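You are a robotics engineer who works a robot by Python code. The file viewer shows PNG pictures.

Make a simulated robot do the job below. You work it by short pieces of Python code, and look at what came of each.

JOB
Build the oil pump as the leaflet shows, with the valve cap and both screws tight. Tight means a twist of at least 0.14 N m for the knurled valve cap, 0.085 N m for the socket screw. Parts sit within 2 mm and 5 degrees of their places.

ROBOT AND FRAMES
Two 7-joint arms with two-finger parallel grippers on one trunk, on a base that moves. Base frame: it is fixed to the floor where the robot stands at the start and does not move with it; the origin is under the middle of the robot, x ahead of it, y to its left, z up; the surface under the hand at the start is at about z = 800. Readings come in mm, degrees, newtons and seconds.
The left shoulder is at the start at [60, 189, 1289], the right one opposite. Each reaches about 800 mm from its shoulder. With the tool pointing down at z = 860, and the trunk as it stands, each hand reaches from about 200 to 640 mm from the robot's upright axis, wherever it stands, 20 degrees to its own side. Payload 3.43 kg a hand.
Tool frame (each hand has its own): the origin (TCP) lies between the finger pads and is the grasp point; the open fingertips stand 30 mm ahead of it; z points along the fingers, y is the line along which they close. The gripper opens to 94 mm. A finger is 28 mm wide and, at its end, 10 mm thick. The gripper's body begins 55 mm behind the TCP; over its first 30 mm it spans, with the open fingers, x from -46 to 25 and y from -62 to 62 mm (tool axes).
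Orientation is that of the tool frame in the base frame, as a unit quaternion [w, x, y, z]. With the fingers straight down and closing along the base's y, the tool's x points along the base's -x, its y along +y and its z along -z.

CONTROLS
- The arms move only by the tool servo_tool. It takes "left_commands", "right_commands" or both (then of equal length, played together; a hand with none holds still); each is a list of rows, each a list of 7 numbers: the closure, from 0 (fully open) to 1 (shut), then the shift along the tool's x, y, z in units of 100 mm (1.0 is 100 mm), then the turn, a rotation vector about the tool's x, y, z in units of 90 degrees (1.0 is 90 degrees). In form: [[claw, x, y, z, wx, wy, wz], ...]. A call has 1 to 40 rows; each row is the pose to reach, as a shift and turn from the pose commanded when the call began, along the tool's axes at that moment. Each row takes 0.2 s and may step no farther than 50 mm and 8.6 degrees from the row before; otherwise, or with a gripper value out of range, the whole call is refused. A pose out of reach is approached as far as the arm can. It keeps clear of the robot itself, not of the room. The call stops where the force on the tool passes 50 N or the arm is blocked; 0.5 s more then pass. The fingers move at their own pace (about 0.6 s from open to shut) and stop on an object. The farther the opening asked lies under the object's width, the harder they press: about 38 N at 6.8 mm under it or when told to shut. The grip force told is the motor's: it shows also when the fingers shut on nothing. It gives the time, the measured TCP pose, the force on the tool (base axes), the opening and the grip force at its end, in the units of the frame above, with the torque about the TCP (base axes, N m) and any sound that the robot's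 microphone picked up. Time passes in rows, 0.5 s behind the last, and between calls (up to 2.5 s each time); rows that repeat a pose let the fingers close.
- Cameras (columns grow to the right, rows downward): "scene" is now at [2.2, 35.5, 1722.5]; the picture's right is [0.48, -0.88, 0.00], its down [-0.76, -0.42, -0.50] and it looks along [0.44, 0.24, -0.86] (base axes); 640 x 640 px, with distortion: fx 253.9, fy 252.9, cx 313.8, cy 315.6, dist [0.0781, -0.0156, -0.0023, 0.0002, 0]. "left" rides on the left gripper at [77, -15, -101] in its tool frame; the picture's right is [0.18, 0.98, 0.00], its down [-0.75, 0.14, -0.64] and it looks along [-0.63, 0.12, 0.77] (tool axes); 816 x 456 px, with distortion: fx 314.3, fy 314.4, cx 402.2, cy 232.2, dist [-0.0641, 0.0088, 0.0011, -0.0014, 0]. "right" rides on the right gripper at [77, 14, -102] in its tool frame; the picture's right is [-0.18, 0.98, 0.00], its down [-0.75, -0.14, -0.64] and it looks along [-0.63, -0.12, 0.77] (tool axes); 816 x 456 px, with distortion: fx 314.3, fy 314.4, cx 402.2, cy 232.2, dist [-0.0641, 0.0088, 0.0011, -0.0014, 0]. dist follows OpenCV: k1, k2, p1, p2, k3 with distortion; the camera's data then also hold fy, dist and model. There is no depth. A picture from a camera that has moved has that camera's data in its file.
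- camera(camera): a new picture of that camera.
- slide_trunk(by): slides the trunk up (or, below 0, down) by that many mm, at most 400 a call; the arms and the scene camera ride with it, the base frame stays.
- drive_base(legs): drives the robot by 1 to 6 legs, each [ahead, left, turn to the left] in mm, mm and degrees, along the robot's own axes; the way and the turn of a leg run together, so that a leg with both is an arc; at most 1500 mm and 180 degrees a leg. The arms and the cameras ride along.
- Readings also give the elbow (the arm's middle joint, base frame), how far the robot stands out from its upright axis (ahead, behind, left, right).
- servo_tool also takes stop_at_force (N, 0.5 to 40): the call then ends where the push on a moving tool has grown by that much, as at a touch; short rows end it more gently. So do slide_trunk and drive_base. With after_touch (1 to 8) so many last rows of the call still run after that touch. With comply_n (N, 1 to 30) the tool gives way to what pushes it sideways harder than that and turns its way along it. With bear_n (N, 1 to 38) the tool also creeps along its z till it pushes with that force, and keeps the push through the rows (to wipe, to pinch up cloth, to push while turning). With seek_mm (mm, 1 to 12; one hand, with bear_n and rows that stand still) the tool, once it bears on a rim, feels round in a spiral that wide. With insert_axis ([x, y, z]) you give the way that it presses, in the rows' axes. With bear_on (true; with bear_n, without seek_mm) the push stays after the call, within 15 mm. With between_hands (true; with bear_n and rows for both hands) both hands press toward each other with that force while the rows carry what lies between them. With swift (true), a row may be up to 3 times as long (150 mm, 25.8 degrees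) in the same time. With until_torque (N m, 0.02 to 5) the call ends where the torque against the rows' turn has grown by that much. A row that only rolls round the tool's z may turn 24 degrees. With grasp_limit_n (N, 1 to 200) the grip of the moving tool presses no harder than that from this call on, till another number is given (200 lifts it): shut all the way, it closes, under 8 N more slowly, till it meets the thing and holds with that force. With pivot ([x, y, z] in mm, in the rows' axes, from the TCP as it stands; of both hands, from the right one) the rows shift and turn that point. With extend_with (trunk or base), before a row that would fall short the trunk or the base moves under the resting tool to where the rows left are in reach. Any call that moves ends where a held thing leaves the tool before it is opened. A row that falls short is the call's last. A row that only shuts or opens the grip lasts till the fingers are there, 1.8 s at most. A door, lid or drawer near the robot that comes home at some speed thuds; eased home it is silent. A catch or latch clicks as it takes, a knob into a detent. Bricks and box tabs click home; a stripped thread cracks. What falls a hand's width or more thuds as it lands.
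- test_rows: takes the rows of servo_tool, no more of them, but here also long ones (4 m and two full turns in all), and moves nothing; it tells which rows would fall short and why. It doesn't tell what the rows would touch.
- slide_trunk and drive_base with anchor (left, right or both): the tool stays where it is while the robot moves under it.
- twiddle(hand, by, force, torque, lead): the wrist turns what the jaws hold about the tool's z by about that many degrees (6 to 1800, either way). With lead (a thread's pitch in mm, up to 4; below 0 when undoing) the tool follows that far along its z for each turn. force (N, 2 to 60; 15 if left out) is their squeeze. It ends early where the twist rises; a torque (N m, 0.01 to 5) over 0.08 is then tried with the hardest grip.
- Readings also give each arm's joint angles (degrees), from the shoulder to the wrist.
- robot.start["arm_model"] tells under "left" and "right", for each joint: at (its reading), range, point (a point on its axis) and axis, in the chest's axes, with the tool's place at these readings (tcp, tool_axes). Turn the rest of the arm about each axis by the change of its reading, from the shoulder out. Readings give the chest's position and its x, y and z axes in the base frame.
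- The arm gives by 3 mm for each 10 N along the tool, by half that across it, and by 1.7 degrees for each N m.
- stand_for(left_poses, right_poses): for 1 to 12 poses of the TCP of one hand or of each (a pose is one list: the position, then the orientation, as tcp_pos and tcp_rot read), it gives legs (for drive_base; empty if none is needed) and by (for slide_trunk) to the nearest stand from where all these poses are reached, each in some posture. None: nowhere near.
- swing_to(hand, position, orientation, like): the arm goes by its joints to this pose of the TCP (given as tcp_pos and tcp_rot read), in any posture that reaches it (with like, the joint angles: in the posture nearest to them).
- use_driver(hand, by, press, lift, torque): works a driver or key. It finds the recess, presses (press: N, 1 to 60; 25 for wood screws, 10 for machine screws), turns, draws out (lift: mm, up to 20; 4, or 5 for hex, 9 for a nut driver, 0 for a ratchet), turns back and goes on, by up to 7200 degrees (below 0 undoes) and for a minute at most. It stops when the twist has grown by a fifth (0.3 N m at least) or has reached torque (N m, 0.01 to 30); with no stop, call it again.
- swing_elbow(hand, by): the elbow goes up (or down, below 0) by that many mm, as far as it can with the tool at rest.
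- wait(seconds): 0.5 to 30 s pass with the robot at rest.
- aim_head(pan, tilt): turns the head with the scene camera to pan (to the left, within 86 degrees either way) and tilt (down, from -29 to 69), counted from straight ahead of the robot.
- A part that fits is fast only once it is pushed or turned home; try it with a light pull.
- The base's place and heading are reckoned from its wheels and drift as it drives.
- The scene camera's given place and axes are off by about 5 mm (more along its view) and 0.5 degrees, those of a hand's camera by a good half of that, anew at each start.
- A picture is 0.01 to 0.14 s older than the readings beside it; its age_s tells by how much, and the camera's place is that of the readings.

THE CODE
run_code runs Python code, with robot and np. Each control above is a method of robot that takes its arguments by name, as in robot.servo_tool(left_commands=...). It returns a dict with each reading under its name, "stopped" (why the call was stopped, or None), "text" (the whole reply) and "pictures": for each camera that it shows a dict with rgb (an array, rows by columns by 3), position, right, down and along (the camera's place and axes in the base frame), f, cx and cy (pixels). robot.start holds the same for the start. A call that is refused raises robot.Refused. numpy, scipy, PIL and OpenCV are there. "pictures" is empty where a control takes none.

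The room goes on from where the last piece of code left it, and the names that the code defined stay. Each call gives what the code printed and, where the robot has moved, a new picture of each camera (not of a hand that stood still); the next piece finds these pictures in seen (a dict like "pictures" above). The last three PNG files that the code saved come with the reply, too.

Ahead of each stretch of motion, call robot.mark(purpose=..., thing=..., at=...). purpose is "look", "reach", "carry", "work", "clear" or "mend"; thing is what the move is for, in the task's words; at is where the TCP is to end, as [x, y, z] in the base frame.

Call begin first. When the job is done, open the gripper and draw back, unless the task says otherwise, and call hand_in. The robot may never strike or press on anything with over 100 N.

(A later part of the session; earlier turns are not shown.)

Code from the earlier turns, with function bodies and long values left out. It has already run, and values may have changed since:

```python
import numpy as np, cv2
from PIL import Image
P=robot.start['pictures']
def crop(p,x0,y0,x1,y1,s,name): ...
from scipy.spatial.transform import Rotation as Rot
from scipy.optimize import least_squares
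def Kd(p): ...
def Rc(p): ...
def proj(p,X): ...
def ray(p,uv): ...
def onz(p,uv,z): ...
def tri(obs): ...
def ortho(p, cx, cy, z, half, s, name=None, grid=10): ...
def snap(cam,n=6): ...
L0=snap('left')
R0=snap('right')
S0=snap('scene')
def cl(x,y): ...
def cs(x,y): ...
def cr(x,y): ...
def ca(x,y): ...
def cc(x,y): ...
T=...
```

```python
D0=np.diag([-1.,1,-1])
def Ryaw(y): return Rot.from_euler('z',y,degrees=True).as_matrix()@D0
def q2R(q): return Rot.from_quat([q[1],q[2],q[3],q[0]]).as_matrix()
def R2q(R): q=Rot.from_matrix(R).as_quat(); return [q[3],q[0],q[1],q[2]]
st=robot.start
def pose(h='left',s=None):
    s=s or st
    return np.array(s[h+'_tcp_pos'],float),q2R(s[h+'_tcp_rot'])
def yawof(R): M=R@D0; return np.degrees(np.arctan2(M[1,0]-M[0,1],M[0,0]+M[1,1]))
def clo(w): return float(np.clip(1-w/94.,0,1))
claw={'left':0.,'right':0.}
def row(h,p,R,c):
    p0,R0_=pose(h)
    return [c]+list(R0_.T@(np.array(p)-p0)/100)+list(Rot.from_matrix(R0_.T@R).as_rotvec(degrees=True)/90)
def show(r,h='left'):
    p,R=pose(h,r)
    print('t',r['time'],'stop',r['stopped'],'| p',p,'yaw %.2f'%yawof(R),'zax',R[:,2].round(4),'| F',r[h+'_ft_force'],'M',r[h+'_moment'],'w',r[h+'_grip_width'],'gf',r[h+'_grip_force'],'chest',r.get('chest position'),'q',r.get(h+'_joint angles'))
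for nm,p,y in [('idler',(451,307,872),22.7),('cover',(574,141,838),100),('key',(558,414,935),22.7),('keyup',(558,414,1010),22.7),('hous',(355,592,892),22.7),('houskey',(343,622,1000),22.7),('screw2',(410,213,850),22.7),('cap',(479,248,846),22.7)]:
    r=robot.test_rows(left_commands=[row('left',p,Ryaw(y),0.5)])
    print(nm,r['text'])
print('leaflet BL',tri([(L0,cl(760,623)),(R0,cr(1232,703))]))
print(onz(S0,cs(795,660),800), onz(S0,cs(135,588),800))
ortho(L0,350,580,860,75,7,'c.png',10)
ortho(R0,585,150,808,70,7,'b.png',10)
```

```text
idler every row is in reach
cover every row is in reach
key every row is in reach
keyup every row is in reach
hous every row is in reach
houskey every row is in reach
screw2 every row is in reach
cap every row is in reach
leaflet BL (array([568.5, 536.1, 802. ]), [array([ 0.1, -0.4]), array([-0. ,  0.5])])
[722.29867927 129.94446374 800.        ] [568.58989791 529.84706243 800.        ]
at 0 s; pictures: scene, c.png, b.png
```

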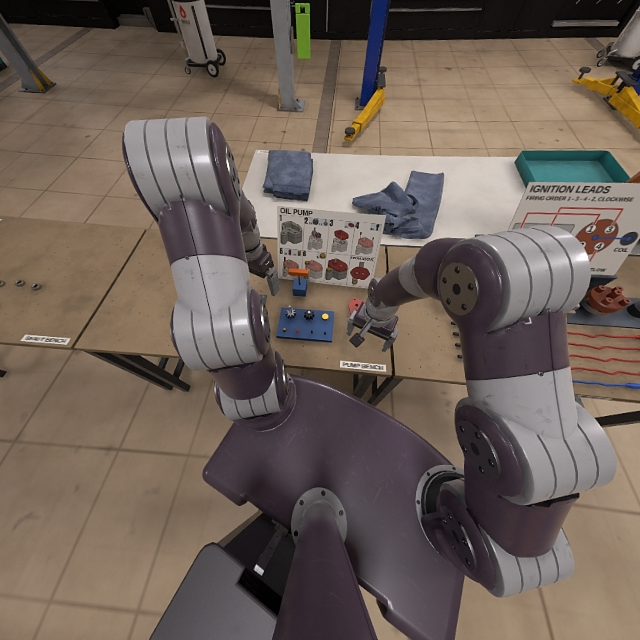

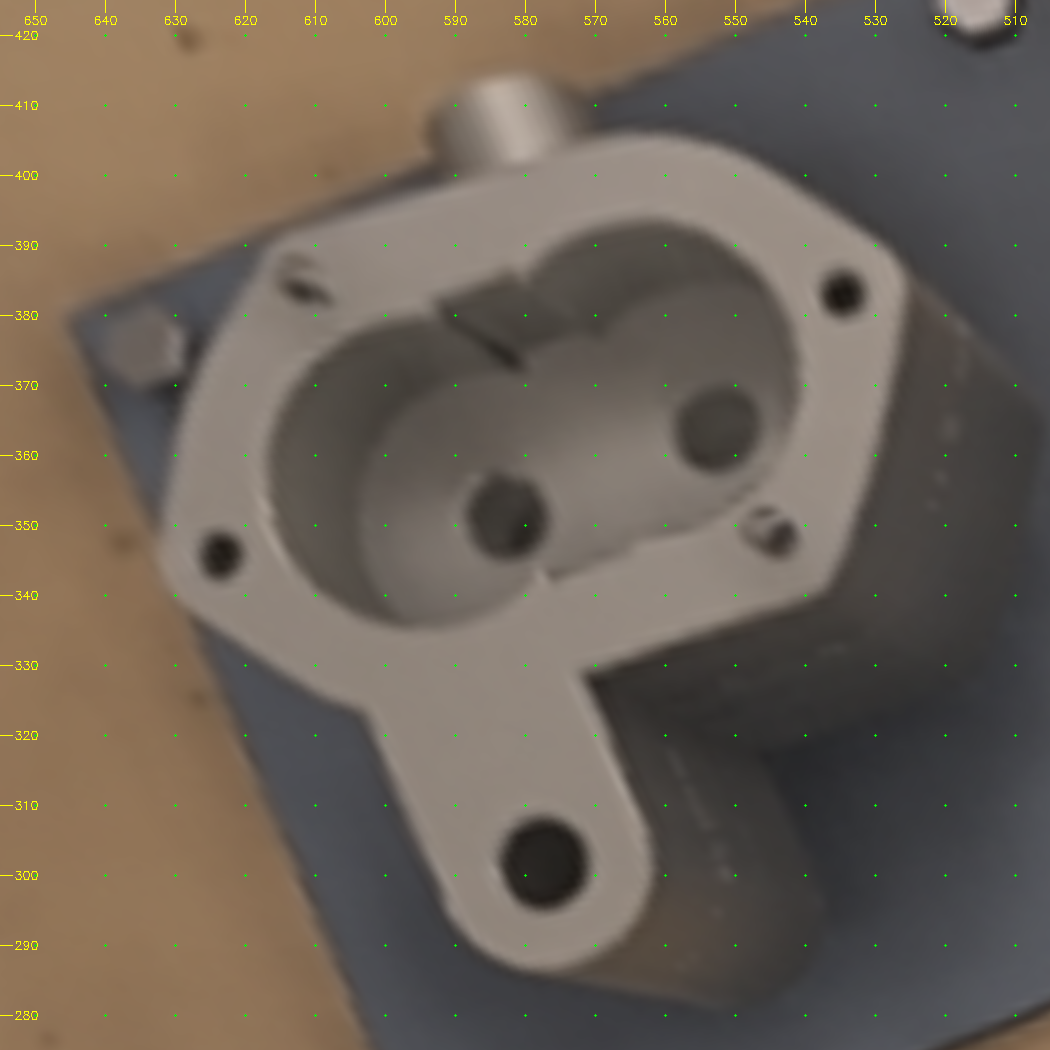

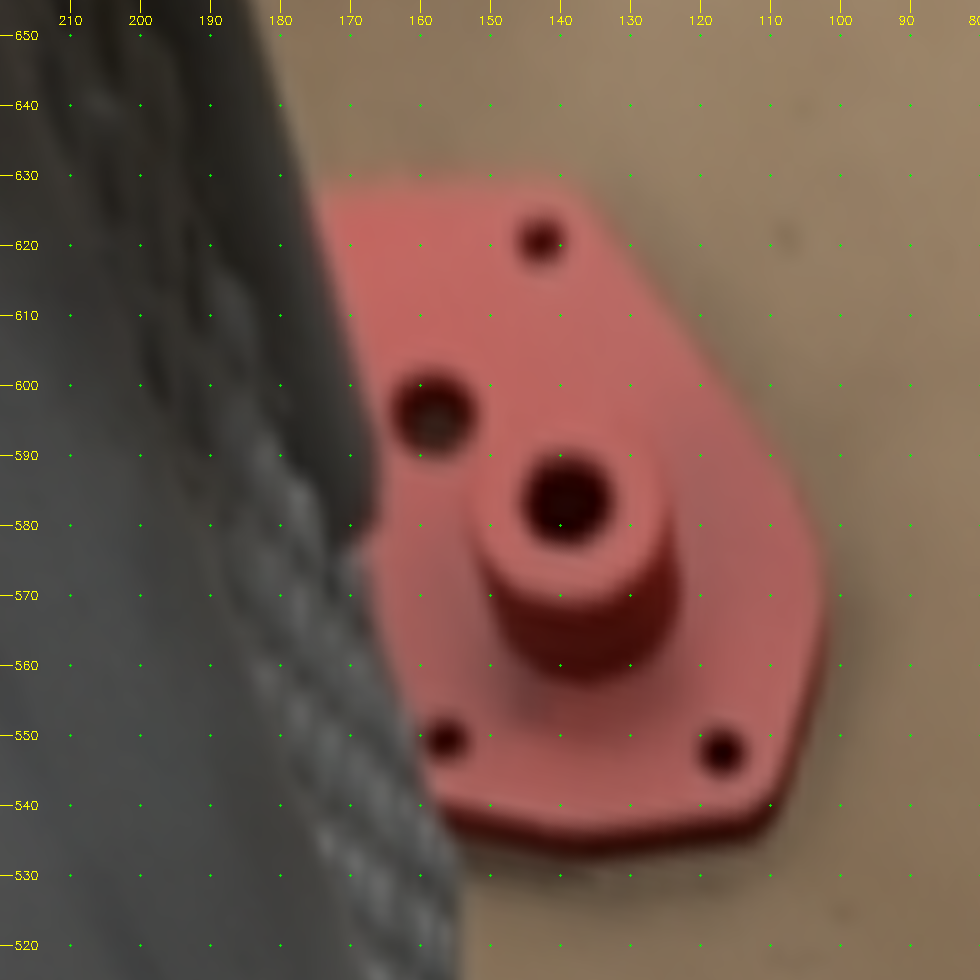

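```python
from scipy.spatial.transform import Slerp
from scipy.interpolate import BSpline
def path_rows(h,ctrl,R1=None,w=None,speed=200.,n=None,wspan=(0,1),rspan=(0,1)):
    p0,R0_=pose(h)
    C=np.array([p0]+[np.array(c,float) for c in ctrl])
    k=min(2,len(C)-1)
    t=np.r_[[0]*k,np.linspace(0,1,len(C)-k+1),[1]*k]
    Pp=BSpline(t,C,k)(np.linspace(0,1,600))
    s=np.r_[0,np.cumsum(np.linalg.norm(np.diff(Pp,axis=0),axis=1))]; Ltot=max(s[-1],1e-6)
    rv=np.zeros(3) if R1 is None else Rot.from_matrix(R0_.T@R1).as_rotvec(degrees=True)
    if n is None:
        n=int(np.ceil(max(Ltot*1.5/(speed*.2),np.linalg.norm(rv)*1.5/8.2/(rspan[1]-rspan[0]),2)))
    n=min(n,40)
    c0=claw[h]; c1=c0 if w is None else clo(w)
    rows=[]
    for i in range(1,n+1):
        u=i/n; e=3*u*u-2*u**3
        p=np.array([np.interp(e*Ltot,s,Pp[:,j]) for j in range(3)])
        ec=np.clip((u-wspan[0])/(wspan[1]-wspan[0]),0,1); er=np.clip((e-rspan[0])/(rspan[1]-rspan[0]),0,1)
        rows.append([float(c0+(c1-c0)*ec)]+list(R0_.T@(p-p0)/100)+list(rv*er/90))
    return [[float(a) for a in r] for r in rows]
def servo(rows,h='left',**kw):
    global st
    r=robot.servo_tool(**{h+'_commands':[[float(a) for a in q] for q in rows]},**kw)
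    st={**st,**r}; claw[h]=rows[-1][0]; show(st,h); return r
def go(ctrl,yaw=None,w=None,h='left',speed=200.,n=None,wspan=(0,1),rspan=(0,1),R=None,**kw):
    if R is None and yaw is not None: R=Ryaw(yaw)
    return servo(path_rows(h,ctrl,R,w,speed,n,wspan,rspan),h,**kw)
V={}
def view(name,n=6):
    p=snap('left',n); p['tcp'],p['R']=pose('left'); p['w']=st['left_grip_width']; p['F']=st['left_ft_force']; V[name]=p; return p
L0['tcp'],L0['R']=pose('left',robot.start); L0['w']=93.7; V['L0']=L0
robot.mark(purpose='reach',thing='dark gear',at=[451,307,908])
r=go([(451,307,1030),(451,307,908)],yaw=0,w=28,speed=230)
print(r['text'])
p=view('h1'); print({k:v for k,v in p.items() if k!='rgb'})
crop(p,280,60,520,300,5,'a.png')
```

```text
t 3.1 stop None | p [451.7 307.5 909.2] yaw 0.11 zax [-0.002  0.004 -1.   ] | F [0.3, 0.1, 0.1] M [0.03, -0.05, 0.01] w 28.1 gf 0.1 chest [2.3, 2.3, 1289.3] q [16.6, 53.6, 31.5, 76.7, -0.9, 17.9, -15.6]
time: 3.1
left_tcp_pos: [451.7, 307.5, 909.2]
left_tcp_rot: [-0.001, -0.001, 1.0, 0.002]
left_ft_force: [0.3, 0.1, 0.1]
left_moment: [0.03, -0.05, 0.01]
left_grip_width: 28.1
left_grip_force: 0.1
left_joint angles: [16.6, 53.6, 31.5, 76.7, -0.9, 17.9, -15.6]
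left_elbow: [336.7, 268.5, 1361.1]
right_tcp_pos: [346.6, 56.7, 1082.9]
right_tcp_rot: [-0.001, 0.0, 1.0, -0.001]
right_ft_force: [-0.9, -0.6, -0.5]
right_moment: [0.0, 0.02, 0.02]
right_grip_width: 94.0
right_grip_force: 0.3
right_joint angles: [-40.8, 34.2, 8.1, 110.8, -0.1, 27.0, 40.9]
right_elbow: [228.3, -42.9, 1515.3]
left joints allow a turn about the tool's z of: [150.0, -180.0]
trunk travel left (down, up): [-861.0, 129.0]
robot x, y, heading: [3.3, 0.2, -0.1]
stands out: [500.0, 230.0, 355.0, 280.0]
chest position: [2.3, 2.3, 1289.3]
chest axes: [[1.0, 0.0, -0.0018], [0.0, 1.0, -0.0012], [0.0018, 0.0012, 1.0]]
head pan, tilt: [28.9, 59.7]
{'position': array([ 374.7,  293.8, 1011.4]), 'right': array([-0.1877,  0.9822,  0.0046]), 'down': array([0.7537, 0.1411, 0.6419]), 'along': array([ 0.6298,  0.124 , -0.7667]), 'f': 314.3, 'cx': 402.2, 'cy': 232.2, 'fy': 314.4, 'dist': array([-0.0641,  0.0088,  0.0011, -0.0014,  0.    ]), 'model': 'radial', 'age_s': 0.044, 'tcp': array([451.7, 307.5, 909.2]), 'R': array([[-0.999996  , -0.00199599, -0.00200399],
       [-0.00200399,  0.99999   ,  0.00399798],
       [ 0.00199599,  0.00400198, -0.99999   ]]), 'w': 28.1, 'F': [0.3, 0.1, 0.1]}
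at 3 s; pictures: scene, left, a.png
```

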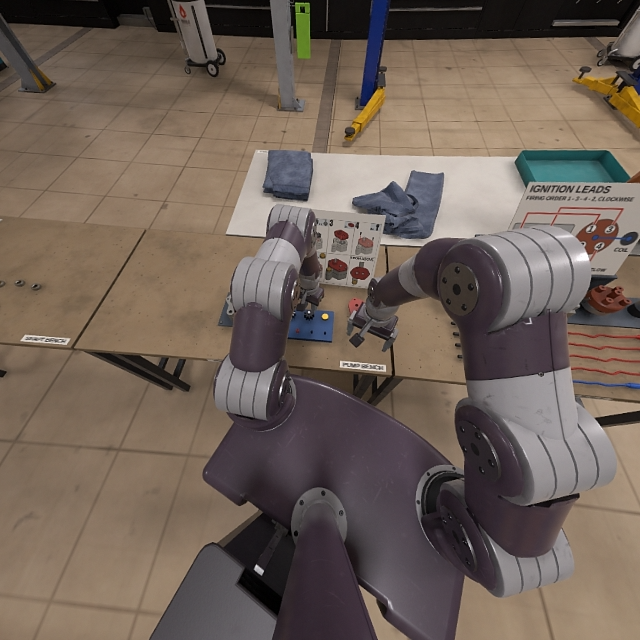

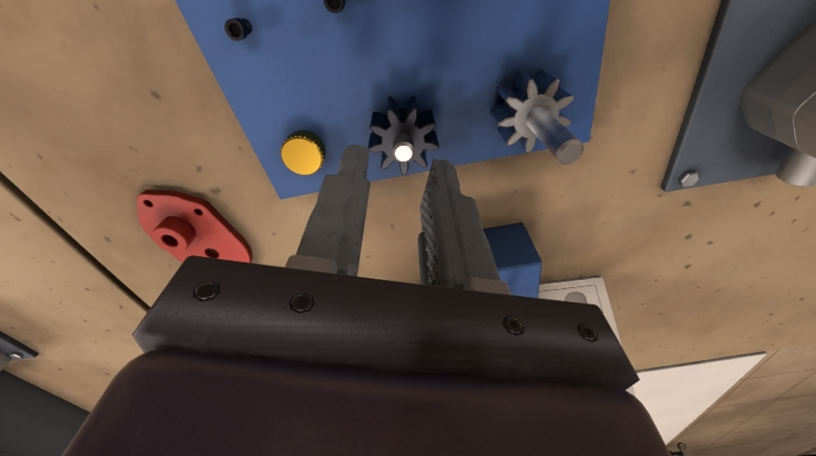

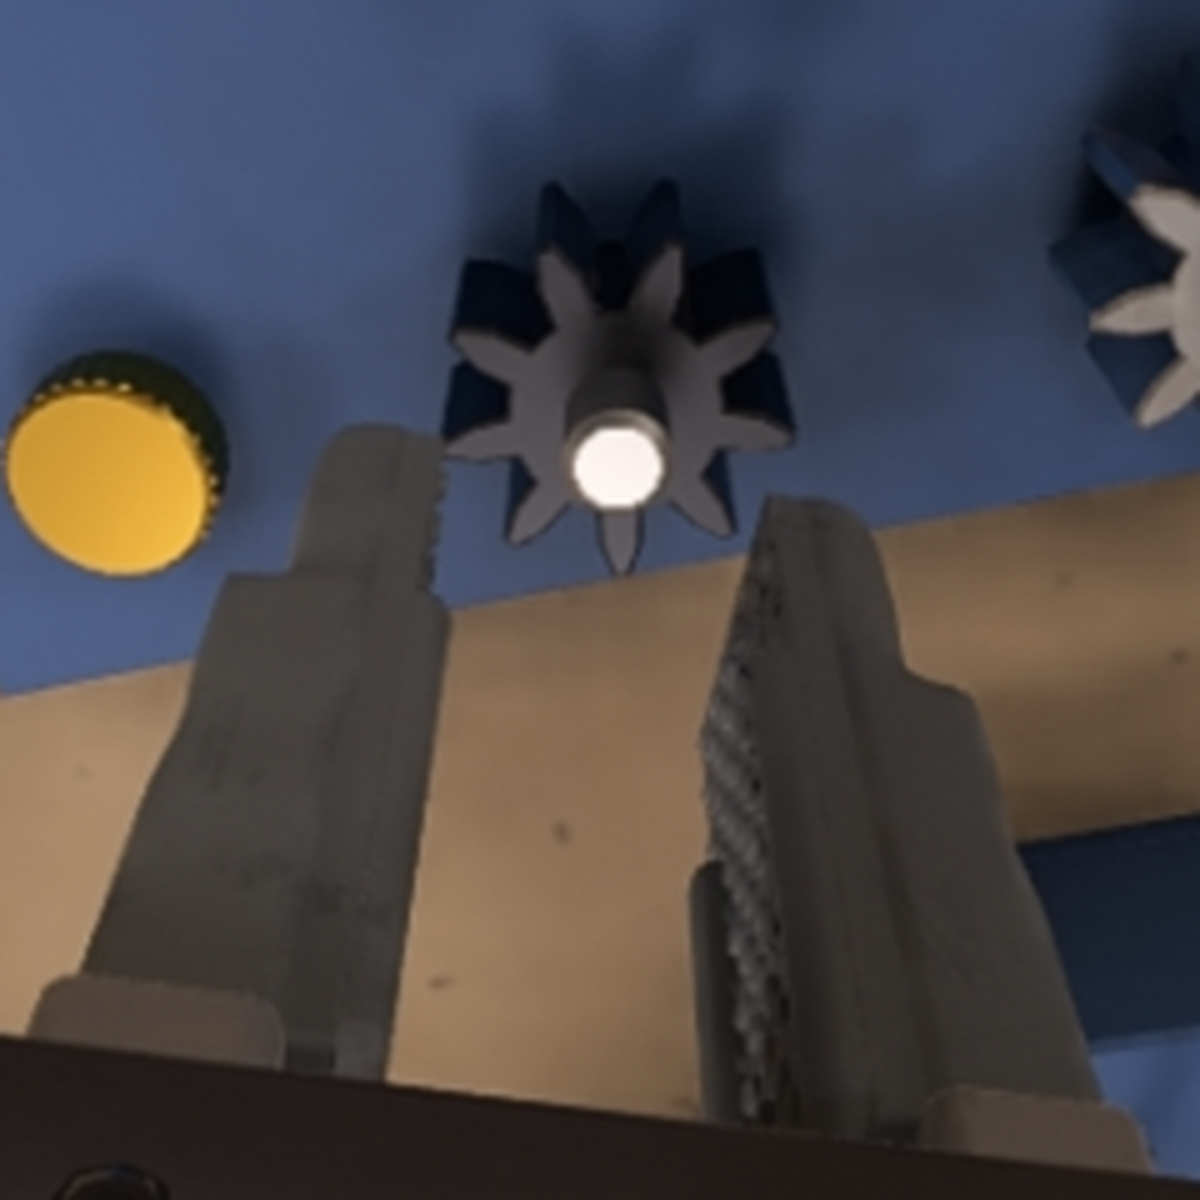

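```python
def toolcam(p):
    q=dict(p); R=p['R']; M=Rc(p)@R
    q['position']=R.T@(p['position']-p['tcp']); q['right'],q['down'],q['along']=M; return q
for k in V:
    q=toolcam(V[k]); print(q['position'],Rc(q).round(4))
def plane(p,o,a,b,ra,rb,s,name=None,grid=5,gain=1.):
    # columns along a, rows along b
    ca_=np.arange(ra[0],ra[1],1/s)+.5/s; cb_=np.arange(rb[0],rb[1],1/s)+.5/s
    A,B=np.meshgrid(ca_,cb_)
    X=np.array(o,float)+A[...,None]*np.array(a,float)+B[...,None]*np.array(b,float)
    uv=proj(p,X).astype(np.float32)
    im=cv2.remap(np.ascontiguousarray(p['rgb']),uv[...,0],uv[...,1],cv2.INTER_CUBIC)
    im=np.clip(im*gain,0,255).astype(np.uint8)
    if grid:
        for g in np.arange(np.ceil(ra[0]/grid)*grid,ra[1],grid):
            c=int((g-ra[0])*s); cv2.putText(im,'%d'%g,(c-8,12),0,0.4,(255,255,0),1)
            for h in np.arange(np.ceil(rb[0]/grid)*grid,rb[1],grid):
                cv2.circle(im,(c,int((h-rb[0])*s)),1,(255,0,0) if g==0 or h==0 else (0,255,0),-1)
        for h in np.arange(np.ceil(rb[0]/grid)*grid,rb[1],grid): cv2.putText(im,'%d'%h,(2,int((h-rb[0])*s)+4),0,0.4,(255,255,0),1)
    if name: Image.fromarray(im).save(name)
    return im
q0=toolcam(V['L0']); q1=toolcam(V['h1'])
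ims=[plane(q0,(0,-46.9,0),(1,0,0),(0,0,1),(-25,25),(-30,40),10,gain=1.6),plane(q0,(0,46.9,0),(1,0,0),(0,0,1),(-25,25),(-30,40),10,gain=1.6),plane(q1,(0,14.05,0),(1,0,0),(0,0,1),(-25,25),(-30,40),10,gain=1.6)]
Image.fromarray(np.hstack(ims)).save('a.png')
def big(p,x0,y0,x1,y1,s,gain=1.,tick=10):
    im=cv2.resize(np.ascontiguousarray(p['rgb'][y0:y1,x0:x1]),None,fx=s,fy=s,interpolation=cv2.INTER_CUBIC)
    im=np.clip(im*gain,0,255).astype(np.uint8)
    if tick:
        for x in range(-(-x0//tick)*tick,x1,tick):
            c=int((x-x0+.5)*s); cv2.putText(im,str(x),(c-12,12),0,.4,(255,255,0),1)
            for y in range(-(-y0//tick)*tick,y1,tick): cv2.circle(im,(c,int((y-y0+.5)*s)),1,(0,255,0),-1)
        for y in range(-(-y0//tick)*tick,y1,tick): cv2.putText(im,str(y),(2,int((y-y0+.5)*s)+4),0,.4,(255,255,0),1)
    return im
def sv(im,n): Image.fromarray(im).save(n)
sv(np.hstack([big(q0,220,120,310,220,8,1.5),big(q0,475,160,565,260,8,1.5)]),'b.png')
sv(big(q1,310,130,490,230,8,1.5),'c.png')
```

```text
[  76.78217811  -13.15724986 -101.86767839] [[ 0.1857  0.9826 -0.0021]
 [-0.7511  0.1406 -0.6451]
 [-0.6336  0.1214  0.7641]]
[  77.23113661  -13.13716998 -102.0994432 ] [[ 1.858e-01  9.826e-01 -3.000e-04]
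 [-7.527e-01  1.421e-01 -6.428e-01]
 [-6.316e-01  1.197e-01  7.660e-01]]
at 3 s; pictures: a.png, b.png, c.png
```

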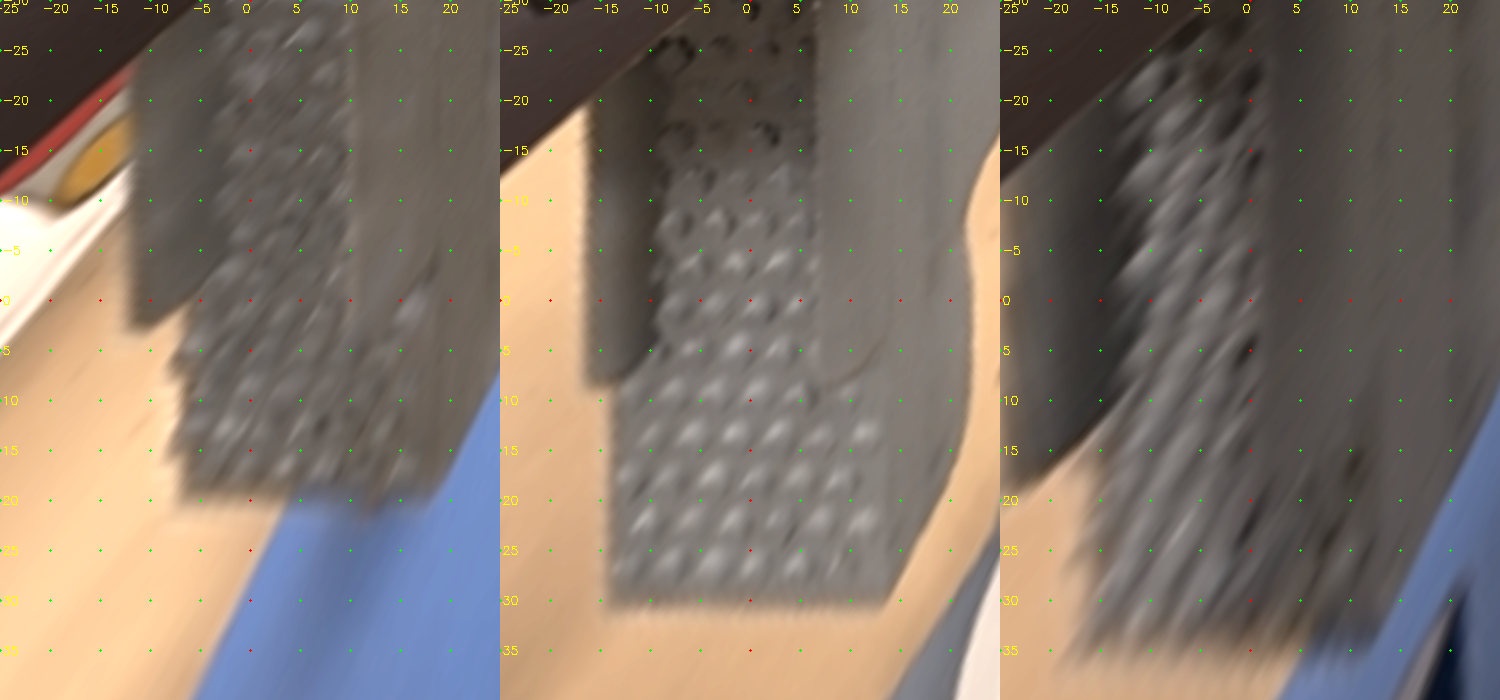

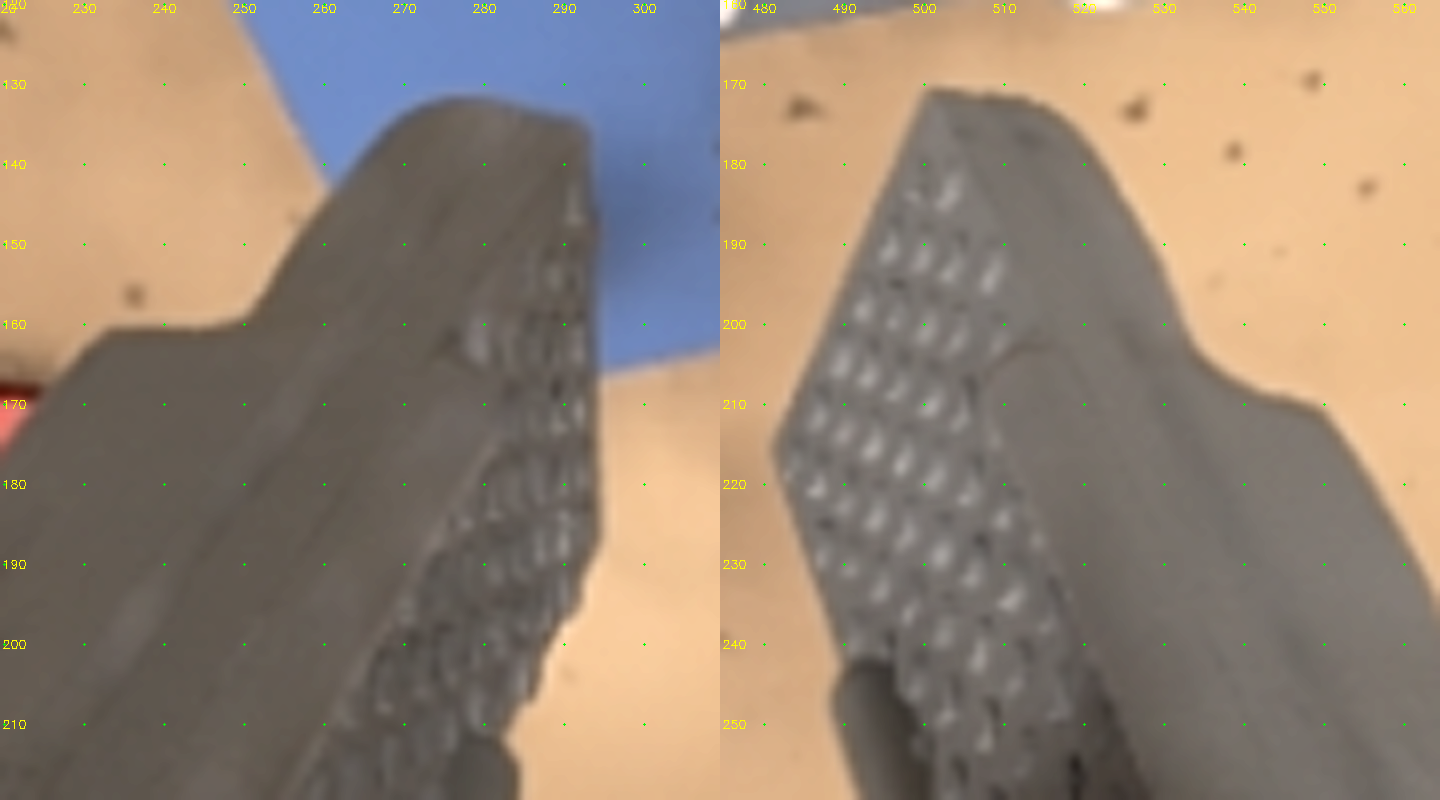

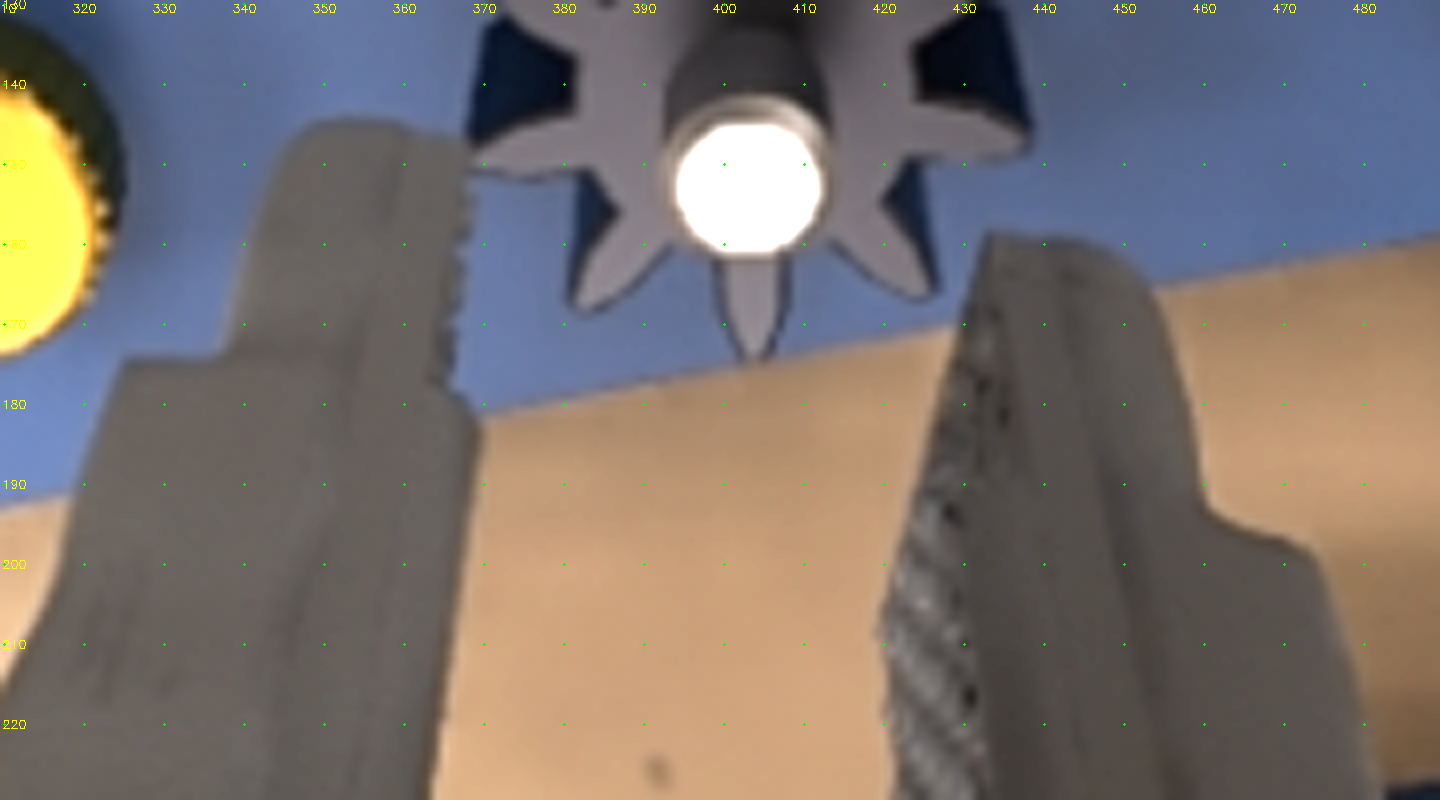

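```python
from scipy import ndimage as ndi
def spots(p):
    im=p['rgb'].astype(np.float32); g=im.mean(2)
    bg=cv2.medianBlur(np.ascontiguousarray(p['rgb']),17).astype(np.float32)
    rr=bg[...,0]/(bg[...,1]+1); bb=bg[...,2]/(bg[...,1]+1)
    m=(rr>1.12)&(rr<1.38)&(bb>.62)&(bb<.85)&(bg[...,1]>60)
    m=ndi.binary_erosion(m,iterations=7)
    d=1-cv2.GaussianBlur(g,(0,0),.8)/(bg.mean(2)+.01)
    lab,n=ndi.label((d>.06)&m); out=[]
    for i,sl in enumerate(ndi.find_objects(lab)):
        mk=lab[sl]==i+1; pk=d[sl][mk].max()
        if pk<.11 or mk.sum()>150 or mk.sum()<4: continue
        w_=np.clip(d[sl]-.4*pk,0,None)*mk; yy,xx=np.mgrid[sl]
        out.append(((xx*w_).sum()/w_.sum(),(yy*w_).sum()/w_.sum()))
    return np.array(out).reshape(-1,2)
UB=np.array([np.cos(np.radians(22.7)),np.sin(np.radians(22.7)),0]); VB=np.array([-UB[1],UB[0],0])
MR=np.mean([Rc(toolcam(V[k])) for k in V],0); MP=np.mean([toolcam(V[k])['position'] for k in V],0)
TC=dict(V['h1']); TC['position']=MP; TC['right'],TC['down'],TC['along']=MR; MR=Rc(TC)
cal=np.zeros(6); ZT=801.; dV={}
def corr(p,c=None,e=None):
    # c: shift (tool axes, mm) and turn (tool axes, deg) of the camera on its mount
    c=cal if c is None else c
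    q=dict(p); M=Rc(p); Rt=M.T@MR
    if e is not None:
        Rt=Rot.from_rotvec(e[3:],degrees=True).as_matrix()@Rt
    pos=p['position']+(0 if e is None else e[:3])
    q['Rt']=Rt; q['pt']=pos-Rt@MP
    q['position']=pos+Rt@c[:3]
    q['right'],q['down'],q['along']=MR@Rot.from_rotvec(c[3:],degrees=True).as_matrix().T@Rt.T
    return q
def C(k): return corr(V[k],cal,dV.get(k))
def CT(k): q=corr(TC); q['rgb']=V[k]['rgb']; return q
FING=[(93.7,1,-1,(292.8,134.6)),(93.7,-1,-1,(294.5,186.5)),(93.7,1,1,(500.4,170.4)),(93.7,-1,1,(480.8,215.5)),(28.1,1,-1,(368.0,146.4)),(28.1,1,1,(433.0,158.3)),(28.1,-1,1,(419.2,206))]
OBS={}
def tracks(tol=4,keys=None):
    tr=[]
    for k in (keys or V):
        if 'spots' not in V[k]: V[k]['spots']=spots(V[k])
        q=C(k)
        for uv in V[k]['spots']:
            if ray(q,uv)[2]>-.45: continue
            X=onz(q,uv,ZT)
            if X@UB<375: continue
            ds=[np.linalg.norm(t['X']-X) for t in tr]
            j=int(np.argmin(ds)) if ds else -1
            if j>=0 and ds[j]<tol and k not in tr[j]['o']: tr[j]['o'][k]=uv
            else: tr.append({'X':X,'o':{k:uv}})
    return [t for t in tr if len(t['o'])>1]
def BA(tol=4,keys=None,sp=.25,sr=.04,verbose=True):
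    global cal,ZT,dV,PT,FG
    keys=list(keys or V); tr=tracks(tol,keys)
    names=[n for n in OBS if len([k for k in OBS[n] if k in keys])>1]
    X0=[tri([(C(k),uv) for k,uv in OBS[n].items() if k in keys])[0] for n in names]
    nk=len(keys); nt=len(tr)
    x0=np.r_[cal,ZT,13.7,0.5,30.,np.zeros(6*nk),np.array([t['X'][:2] for t in tr]).ravel(),np.ravel(X0)]
    allo=[t['o'] for t in tr]+[OBS[n] for n in names]
    idx={k:[i for i,o in enumerate(allo) if k in o] for k in keys}; uvs={k:np.array([allo[i][k] for i in idx[k]]).reshape(-1,2) for k in keys}
    def f(x,parts=False):
        c=x[:6]; zt=x[6]; a,d,z=x[7:10]; e=x[10:10+6*nk].reshape(-1,6)
        X=np.vstack([np.c_[x[10+6*nk:10+6*nk+2*nt].reshape(-1,2),np.full(nt,zt)],x[10+6*nk+2*nt:].reshape(-1,3)])
        res=[c/np.array([3,3,3,.4,.4,.4]),[(a-13.8)/.4,(d-.3)/1,(z-30)/.5],(e/np.array([sp]*3+[sr]*3)).ravel()]
        q=corr(TC,c)
        rf=proj(q,[(sx*a,sy*(w/2+d),z) for w,sx,sy,uv in FING])-np.array([t[3] for t in FING])
        res.append((rf/np.array([[.4] if t[1]>0 else [.8] for t in FING])).ravel()); rv={}
        for j,k in enumerate(keys):
            rv[k]=proj(corr(V[k],c,e[j]),X[idx[k]])-uvs[k]; res.append(rv[k].ravel()/.3)
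        if parts: return rf,rv,X
        return np.concatenate(res)
    s=least_squares(f,x0,loss='soft_l1',f_scale=1.5,max_nfev=40); x=s.x
    cal=x[:6]; ZT=x[6]; FG=x[7:10]; dV.update({k:x[10+6*j:16+6*j] for j,k in enumerate(keys)})
    rf,rv,X=f(x,True); PT={n:X[nt+i] for i,n in enumerate(names)}
    sd=np.sqrt(np.diag(np.linalg.pinv(s.jac.T@s.jac)))
    print('cal',cal.round(2),'sd',sd[:7].round(2),'ZT %.2f'%ZT,'fing',FG.round(2),'tracks',nt)
    if verbose:
        print(rf.round(1).tolist())
        for k in keys: print(k,len(rv[k]),'med %.2f'%(np.median(np.linalg.norm(rv[k],axis=1)) if len(rv[k]) else 0),dV[k].round(2))
    for i,n in enumerate(names): print(n,PT[n].round(2),{k:rv[k][idx[k].index(nt+i)].round(1).tolist() for k in keys if nt+i in idx[k]} if verbose else '')
def blob(p,uv,r=14,fn=lambda im:im.mean(2),frac=.5,up=6,thr=None):
    x0,y0=max(int(round(uv[0]))-r,0),max(int(round(uv[1]))-r,0)
    g=cv2.resize(fn(p['rgb'][y0:y0+2*r+1,x0:x0+2*r+1].astype(np.float32)).astype(np.float32),None,fx=up,fy=up,interpolation=cv2.INTER_CUBIC)
    c=(int((uv[1]-y0+.5)*up),int((uv[0]-x0+.5)*up)); v=g[c]; b=np.median(np.r_[g[0],g[-1],g[:,0],g[:,-1]])
    t=b+(v-b)*frac if thr is None else thr
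    lab,n=ndi.label(g>t if v>t else g<t); m=ndi.binary_fill_holes(lab==lab[c]); yy,xx=np.nonzero(m)
    return np.array([x0+(xx.mean()+.5)/up-.5,y0+(yy.mean()+.5)/up-.5]),2*np.sqrt(m.sum()/np.pi)/up
OBS['idler0']={'L0':blob(V['L0'],ca(512,591),7)[0],'h1':blob(V['h1'],(403,153),14)[0]}
OBS['boltA']={'L0':blob(V['L0'],cc(236,977),7)[0],'h1':blob(V['h1'],(688,180),13)[0]}
OBS['drive0']={'L0':blob(V['L0'],ca(767,586),7,frac=.7)[0],'h1':(569.3,151.6)}
print(OBS)
BA(6); BA(2.5)
sv(np.hstack([ortho(C('h1'),451,307,840,30,12,None,5),ortho(C('L0'),451,307,840,30,12,None,5)]),'a.png')
sv(np.hstack([ortho(C('h1'),422,377,840,30,12,None,5),ortho(C('L0'),422,377,840,30,12,None,5)]),'b.png')
```

```text
{'idler0': {'L0': array([321.99679927, 148.11145405]), 'h1': array([403.06177911, 152.98334163])}, 'boltA': {'L0': array([473.30647799, 159.72811321]), 'h1': array([689.59308182, 179.76116216])}, 'drive0': {'L0': array([372.99669261, 146.90901427]), 'h1': (569.3, 151.6)}}
cal [-1.93  1.05  1.13 -0.27  0.24 -0.14] sd [0.48 0.29 0.83 0.1  0.11 0.13 1.04] ZT 798.77 fing [13.55  0.83 29.97] tracks 10
[[0.1, -0.3], [-0.3, 0.4], [-0.1, -0.0], [0.0, 0.1], [-0.1, 0.4], [-0.0, -0.2], [0.6, 0.0]]
L0 13 med 0.10 [-0.03  0.04 -0.03  0.01  0.01  0.02]
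h1 13 med 0.05 [ 0.03 -0.04  0.03 -0.01 -0.   -0.02]
idler0 [450.03 311.1  853.  ] {'L0': [-0.0, 0.2], 'h1': [0.0, -0.1]}
boltA [446.68 535.75 811.47] {'L0': [0.0, -0.1], 'h1': [-0.0, 0.0]}
drive0 [420.61 379.96 883.96] {'L0': [0.0, -0.4], 'h1': [-0.0, 0.1]}
cal [-1.93  1.05  1.13 -0.27  0.24 -0.14] sd [0.48 0.29 0.83 0.1  0.11 0.13 1.04] ZT 798.77 fing [13.55  0.83 29.97] tracks 10
[[0.1, -0.3], [-0.3, 0.4], [-0.1, -0.0], [0.0, 0.1], [-0.1, 0.4], [-0.0, -0.2], [0.6, 0.0]]
L0 13 med 0.10 [-0.03  0.04 -0.03  0.01  0.01  0.02]
h1 13 med 0.05 [ 0.03 -0.04  0.03 -0.01 -0.   -0.02]
idler0 [450.03 311.1  853.  ] {'L0': [-0.0, 0.2], 'h1': [0.0, -0.1]}
boltA [446.68 535.75 811.47] {'L0': [0.0, -0.1], 'h1': [-0.0, 0.0]}
drive0 [420.61 379.96 883.96] {'L0': [0.0, -0.4], 'h1': [-0.0, 0.1]}
at 3 s; pictures: a.png, b.png
```

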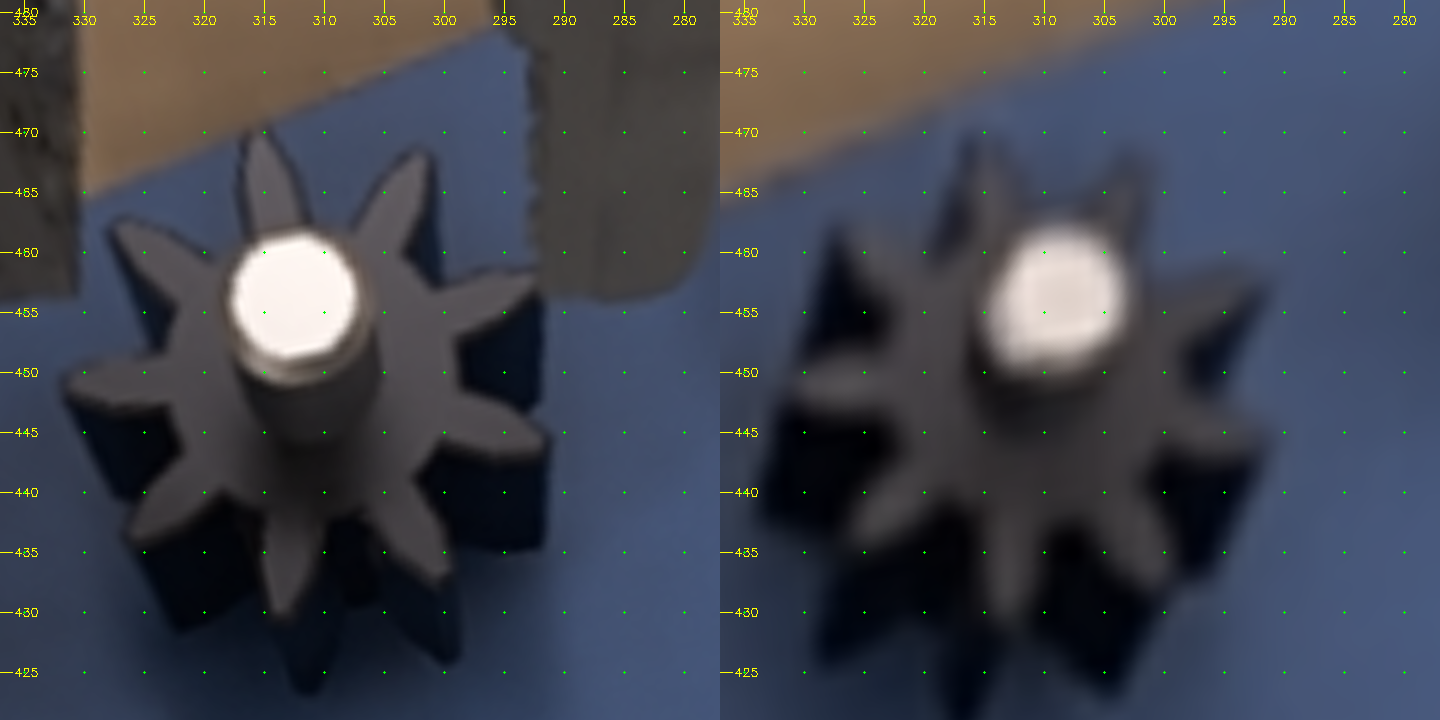

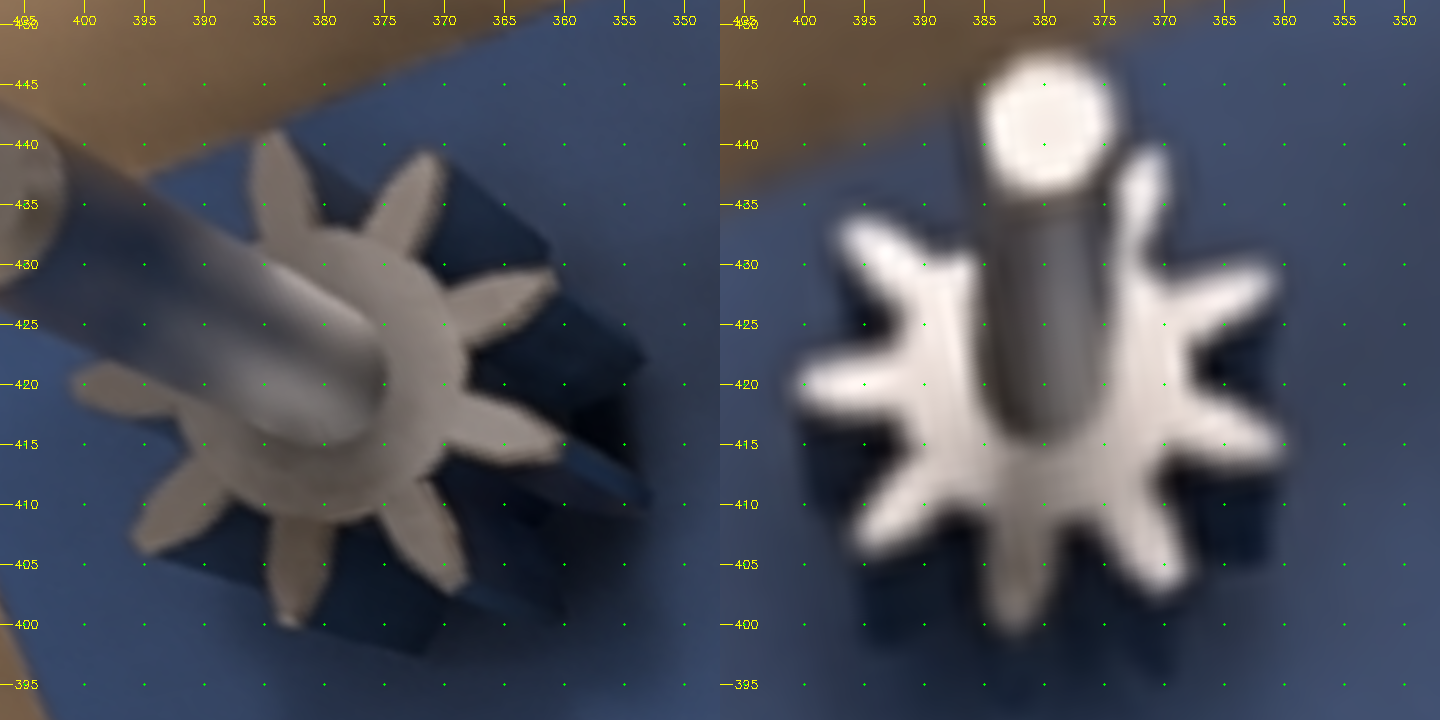

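```python
def view(name,n=6):
    global st
    p=snap('left',n); p['tcp'],p['R']=pose('left',raw); p['w']=st['left_grip_width']; p['F']=st['left_ft_force']; V[name]=p
    q=corr(p); st=dict(st); st['left_tcp_pos']=q['pt']; st['left_tcp_rot']=R2q(q['Rt'])
    print(name,'pose',q['pt'].round(2),'yaw %.2f'%yawof(q['Rt']),'zax',q['Rt'][:,2].round(4)); return p
def servo(rows,h='left',**kw):
    global st,raw
    r=robot.servo_tool(**{h+'_commands':[[float(a) for a in q] for q in rows]},**kw)
    st={**st,**r}; raw=st; claw[h]=rows[-1][0]; show(st,h)
    extra(r); return r
KNOWN=set(robot.start.keys())|{"left joints allow a turn about the tool's z of"}
def extra(r):
    for l in r['text'].split('\n'):
        if l.split(':')[0] not in KNOWN: print('   >',l)
raw=st
q=corr(V['h1']); st=dict(st); st['left_tcp_pos']=q['pt']; st['left_tcp_rot']=R2q(q['Rt'])
robot.mark(purpose='reach',thing='dark gear',at=[450,311.1,871.5])
go([(450,311.1,893),(450,311.1,871.5)],yaw=0,w=22,speed=70)
p=view('g1')
def intool(k,X): q=C(k); return (q['Rt'].T@(np.array(X)-q['pt'])).round(2)
print(intool('g1',PT['idler0']))
sv(big(p,320,100,490,240,7,1.2),'a.png')
sv(plane(CT('g1'),(0,0,31.5),(0,1,0),(-1,0,0),(-30,30),(-30,30),14),'b.png')
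```

```text
t 4.6 stop None | p [449.2 312.4 872.8] yaw 0.23 zax [ 0.008  0.002 -1.   ] | F [-0.2, 1.3, 1.4] M [0.06, 0.05, 0.02] w 22.1 gf 0.1 chest [1.9, 2.2, 1289.4] q [17.5, 60.4, 31.5, 71.9, 0.5, 15.7, -17.8]
g1 pose [448.74 309.04 872.1 ] yaw 0.01 zax [ 0.0053 -0.0021 -1.    ]
[-1.19  2.09 19.1 ]
at 5 s; pictures: scene, left, a.png, b.png
```

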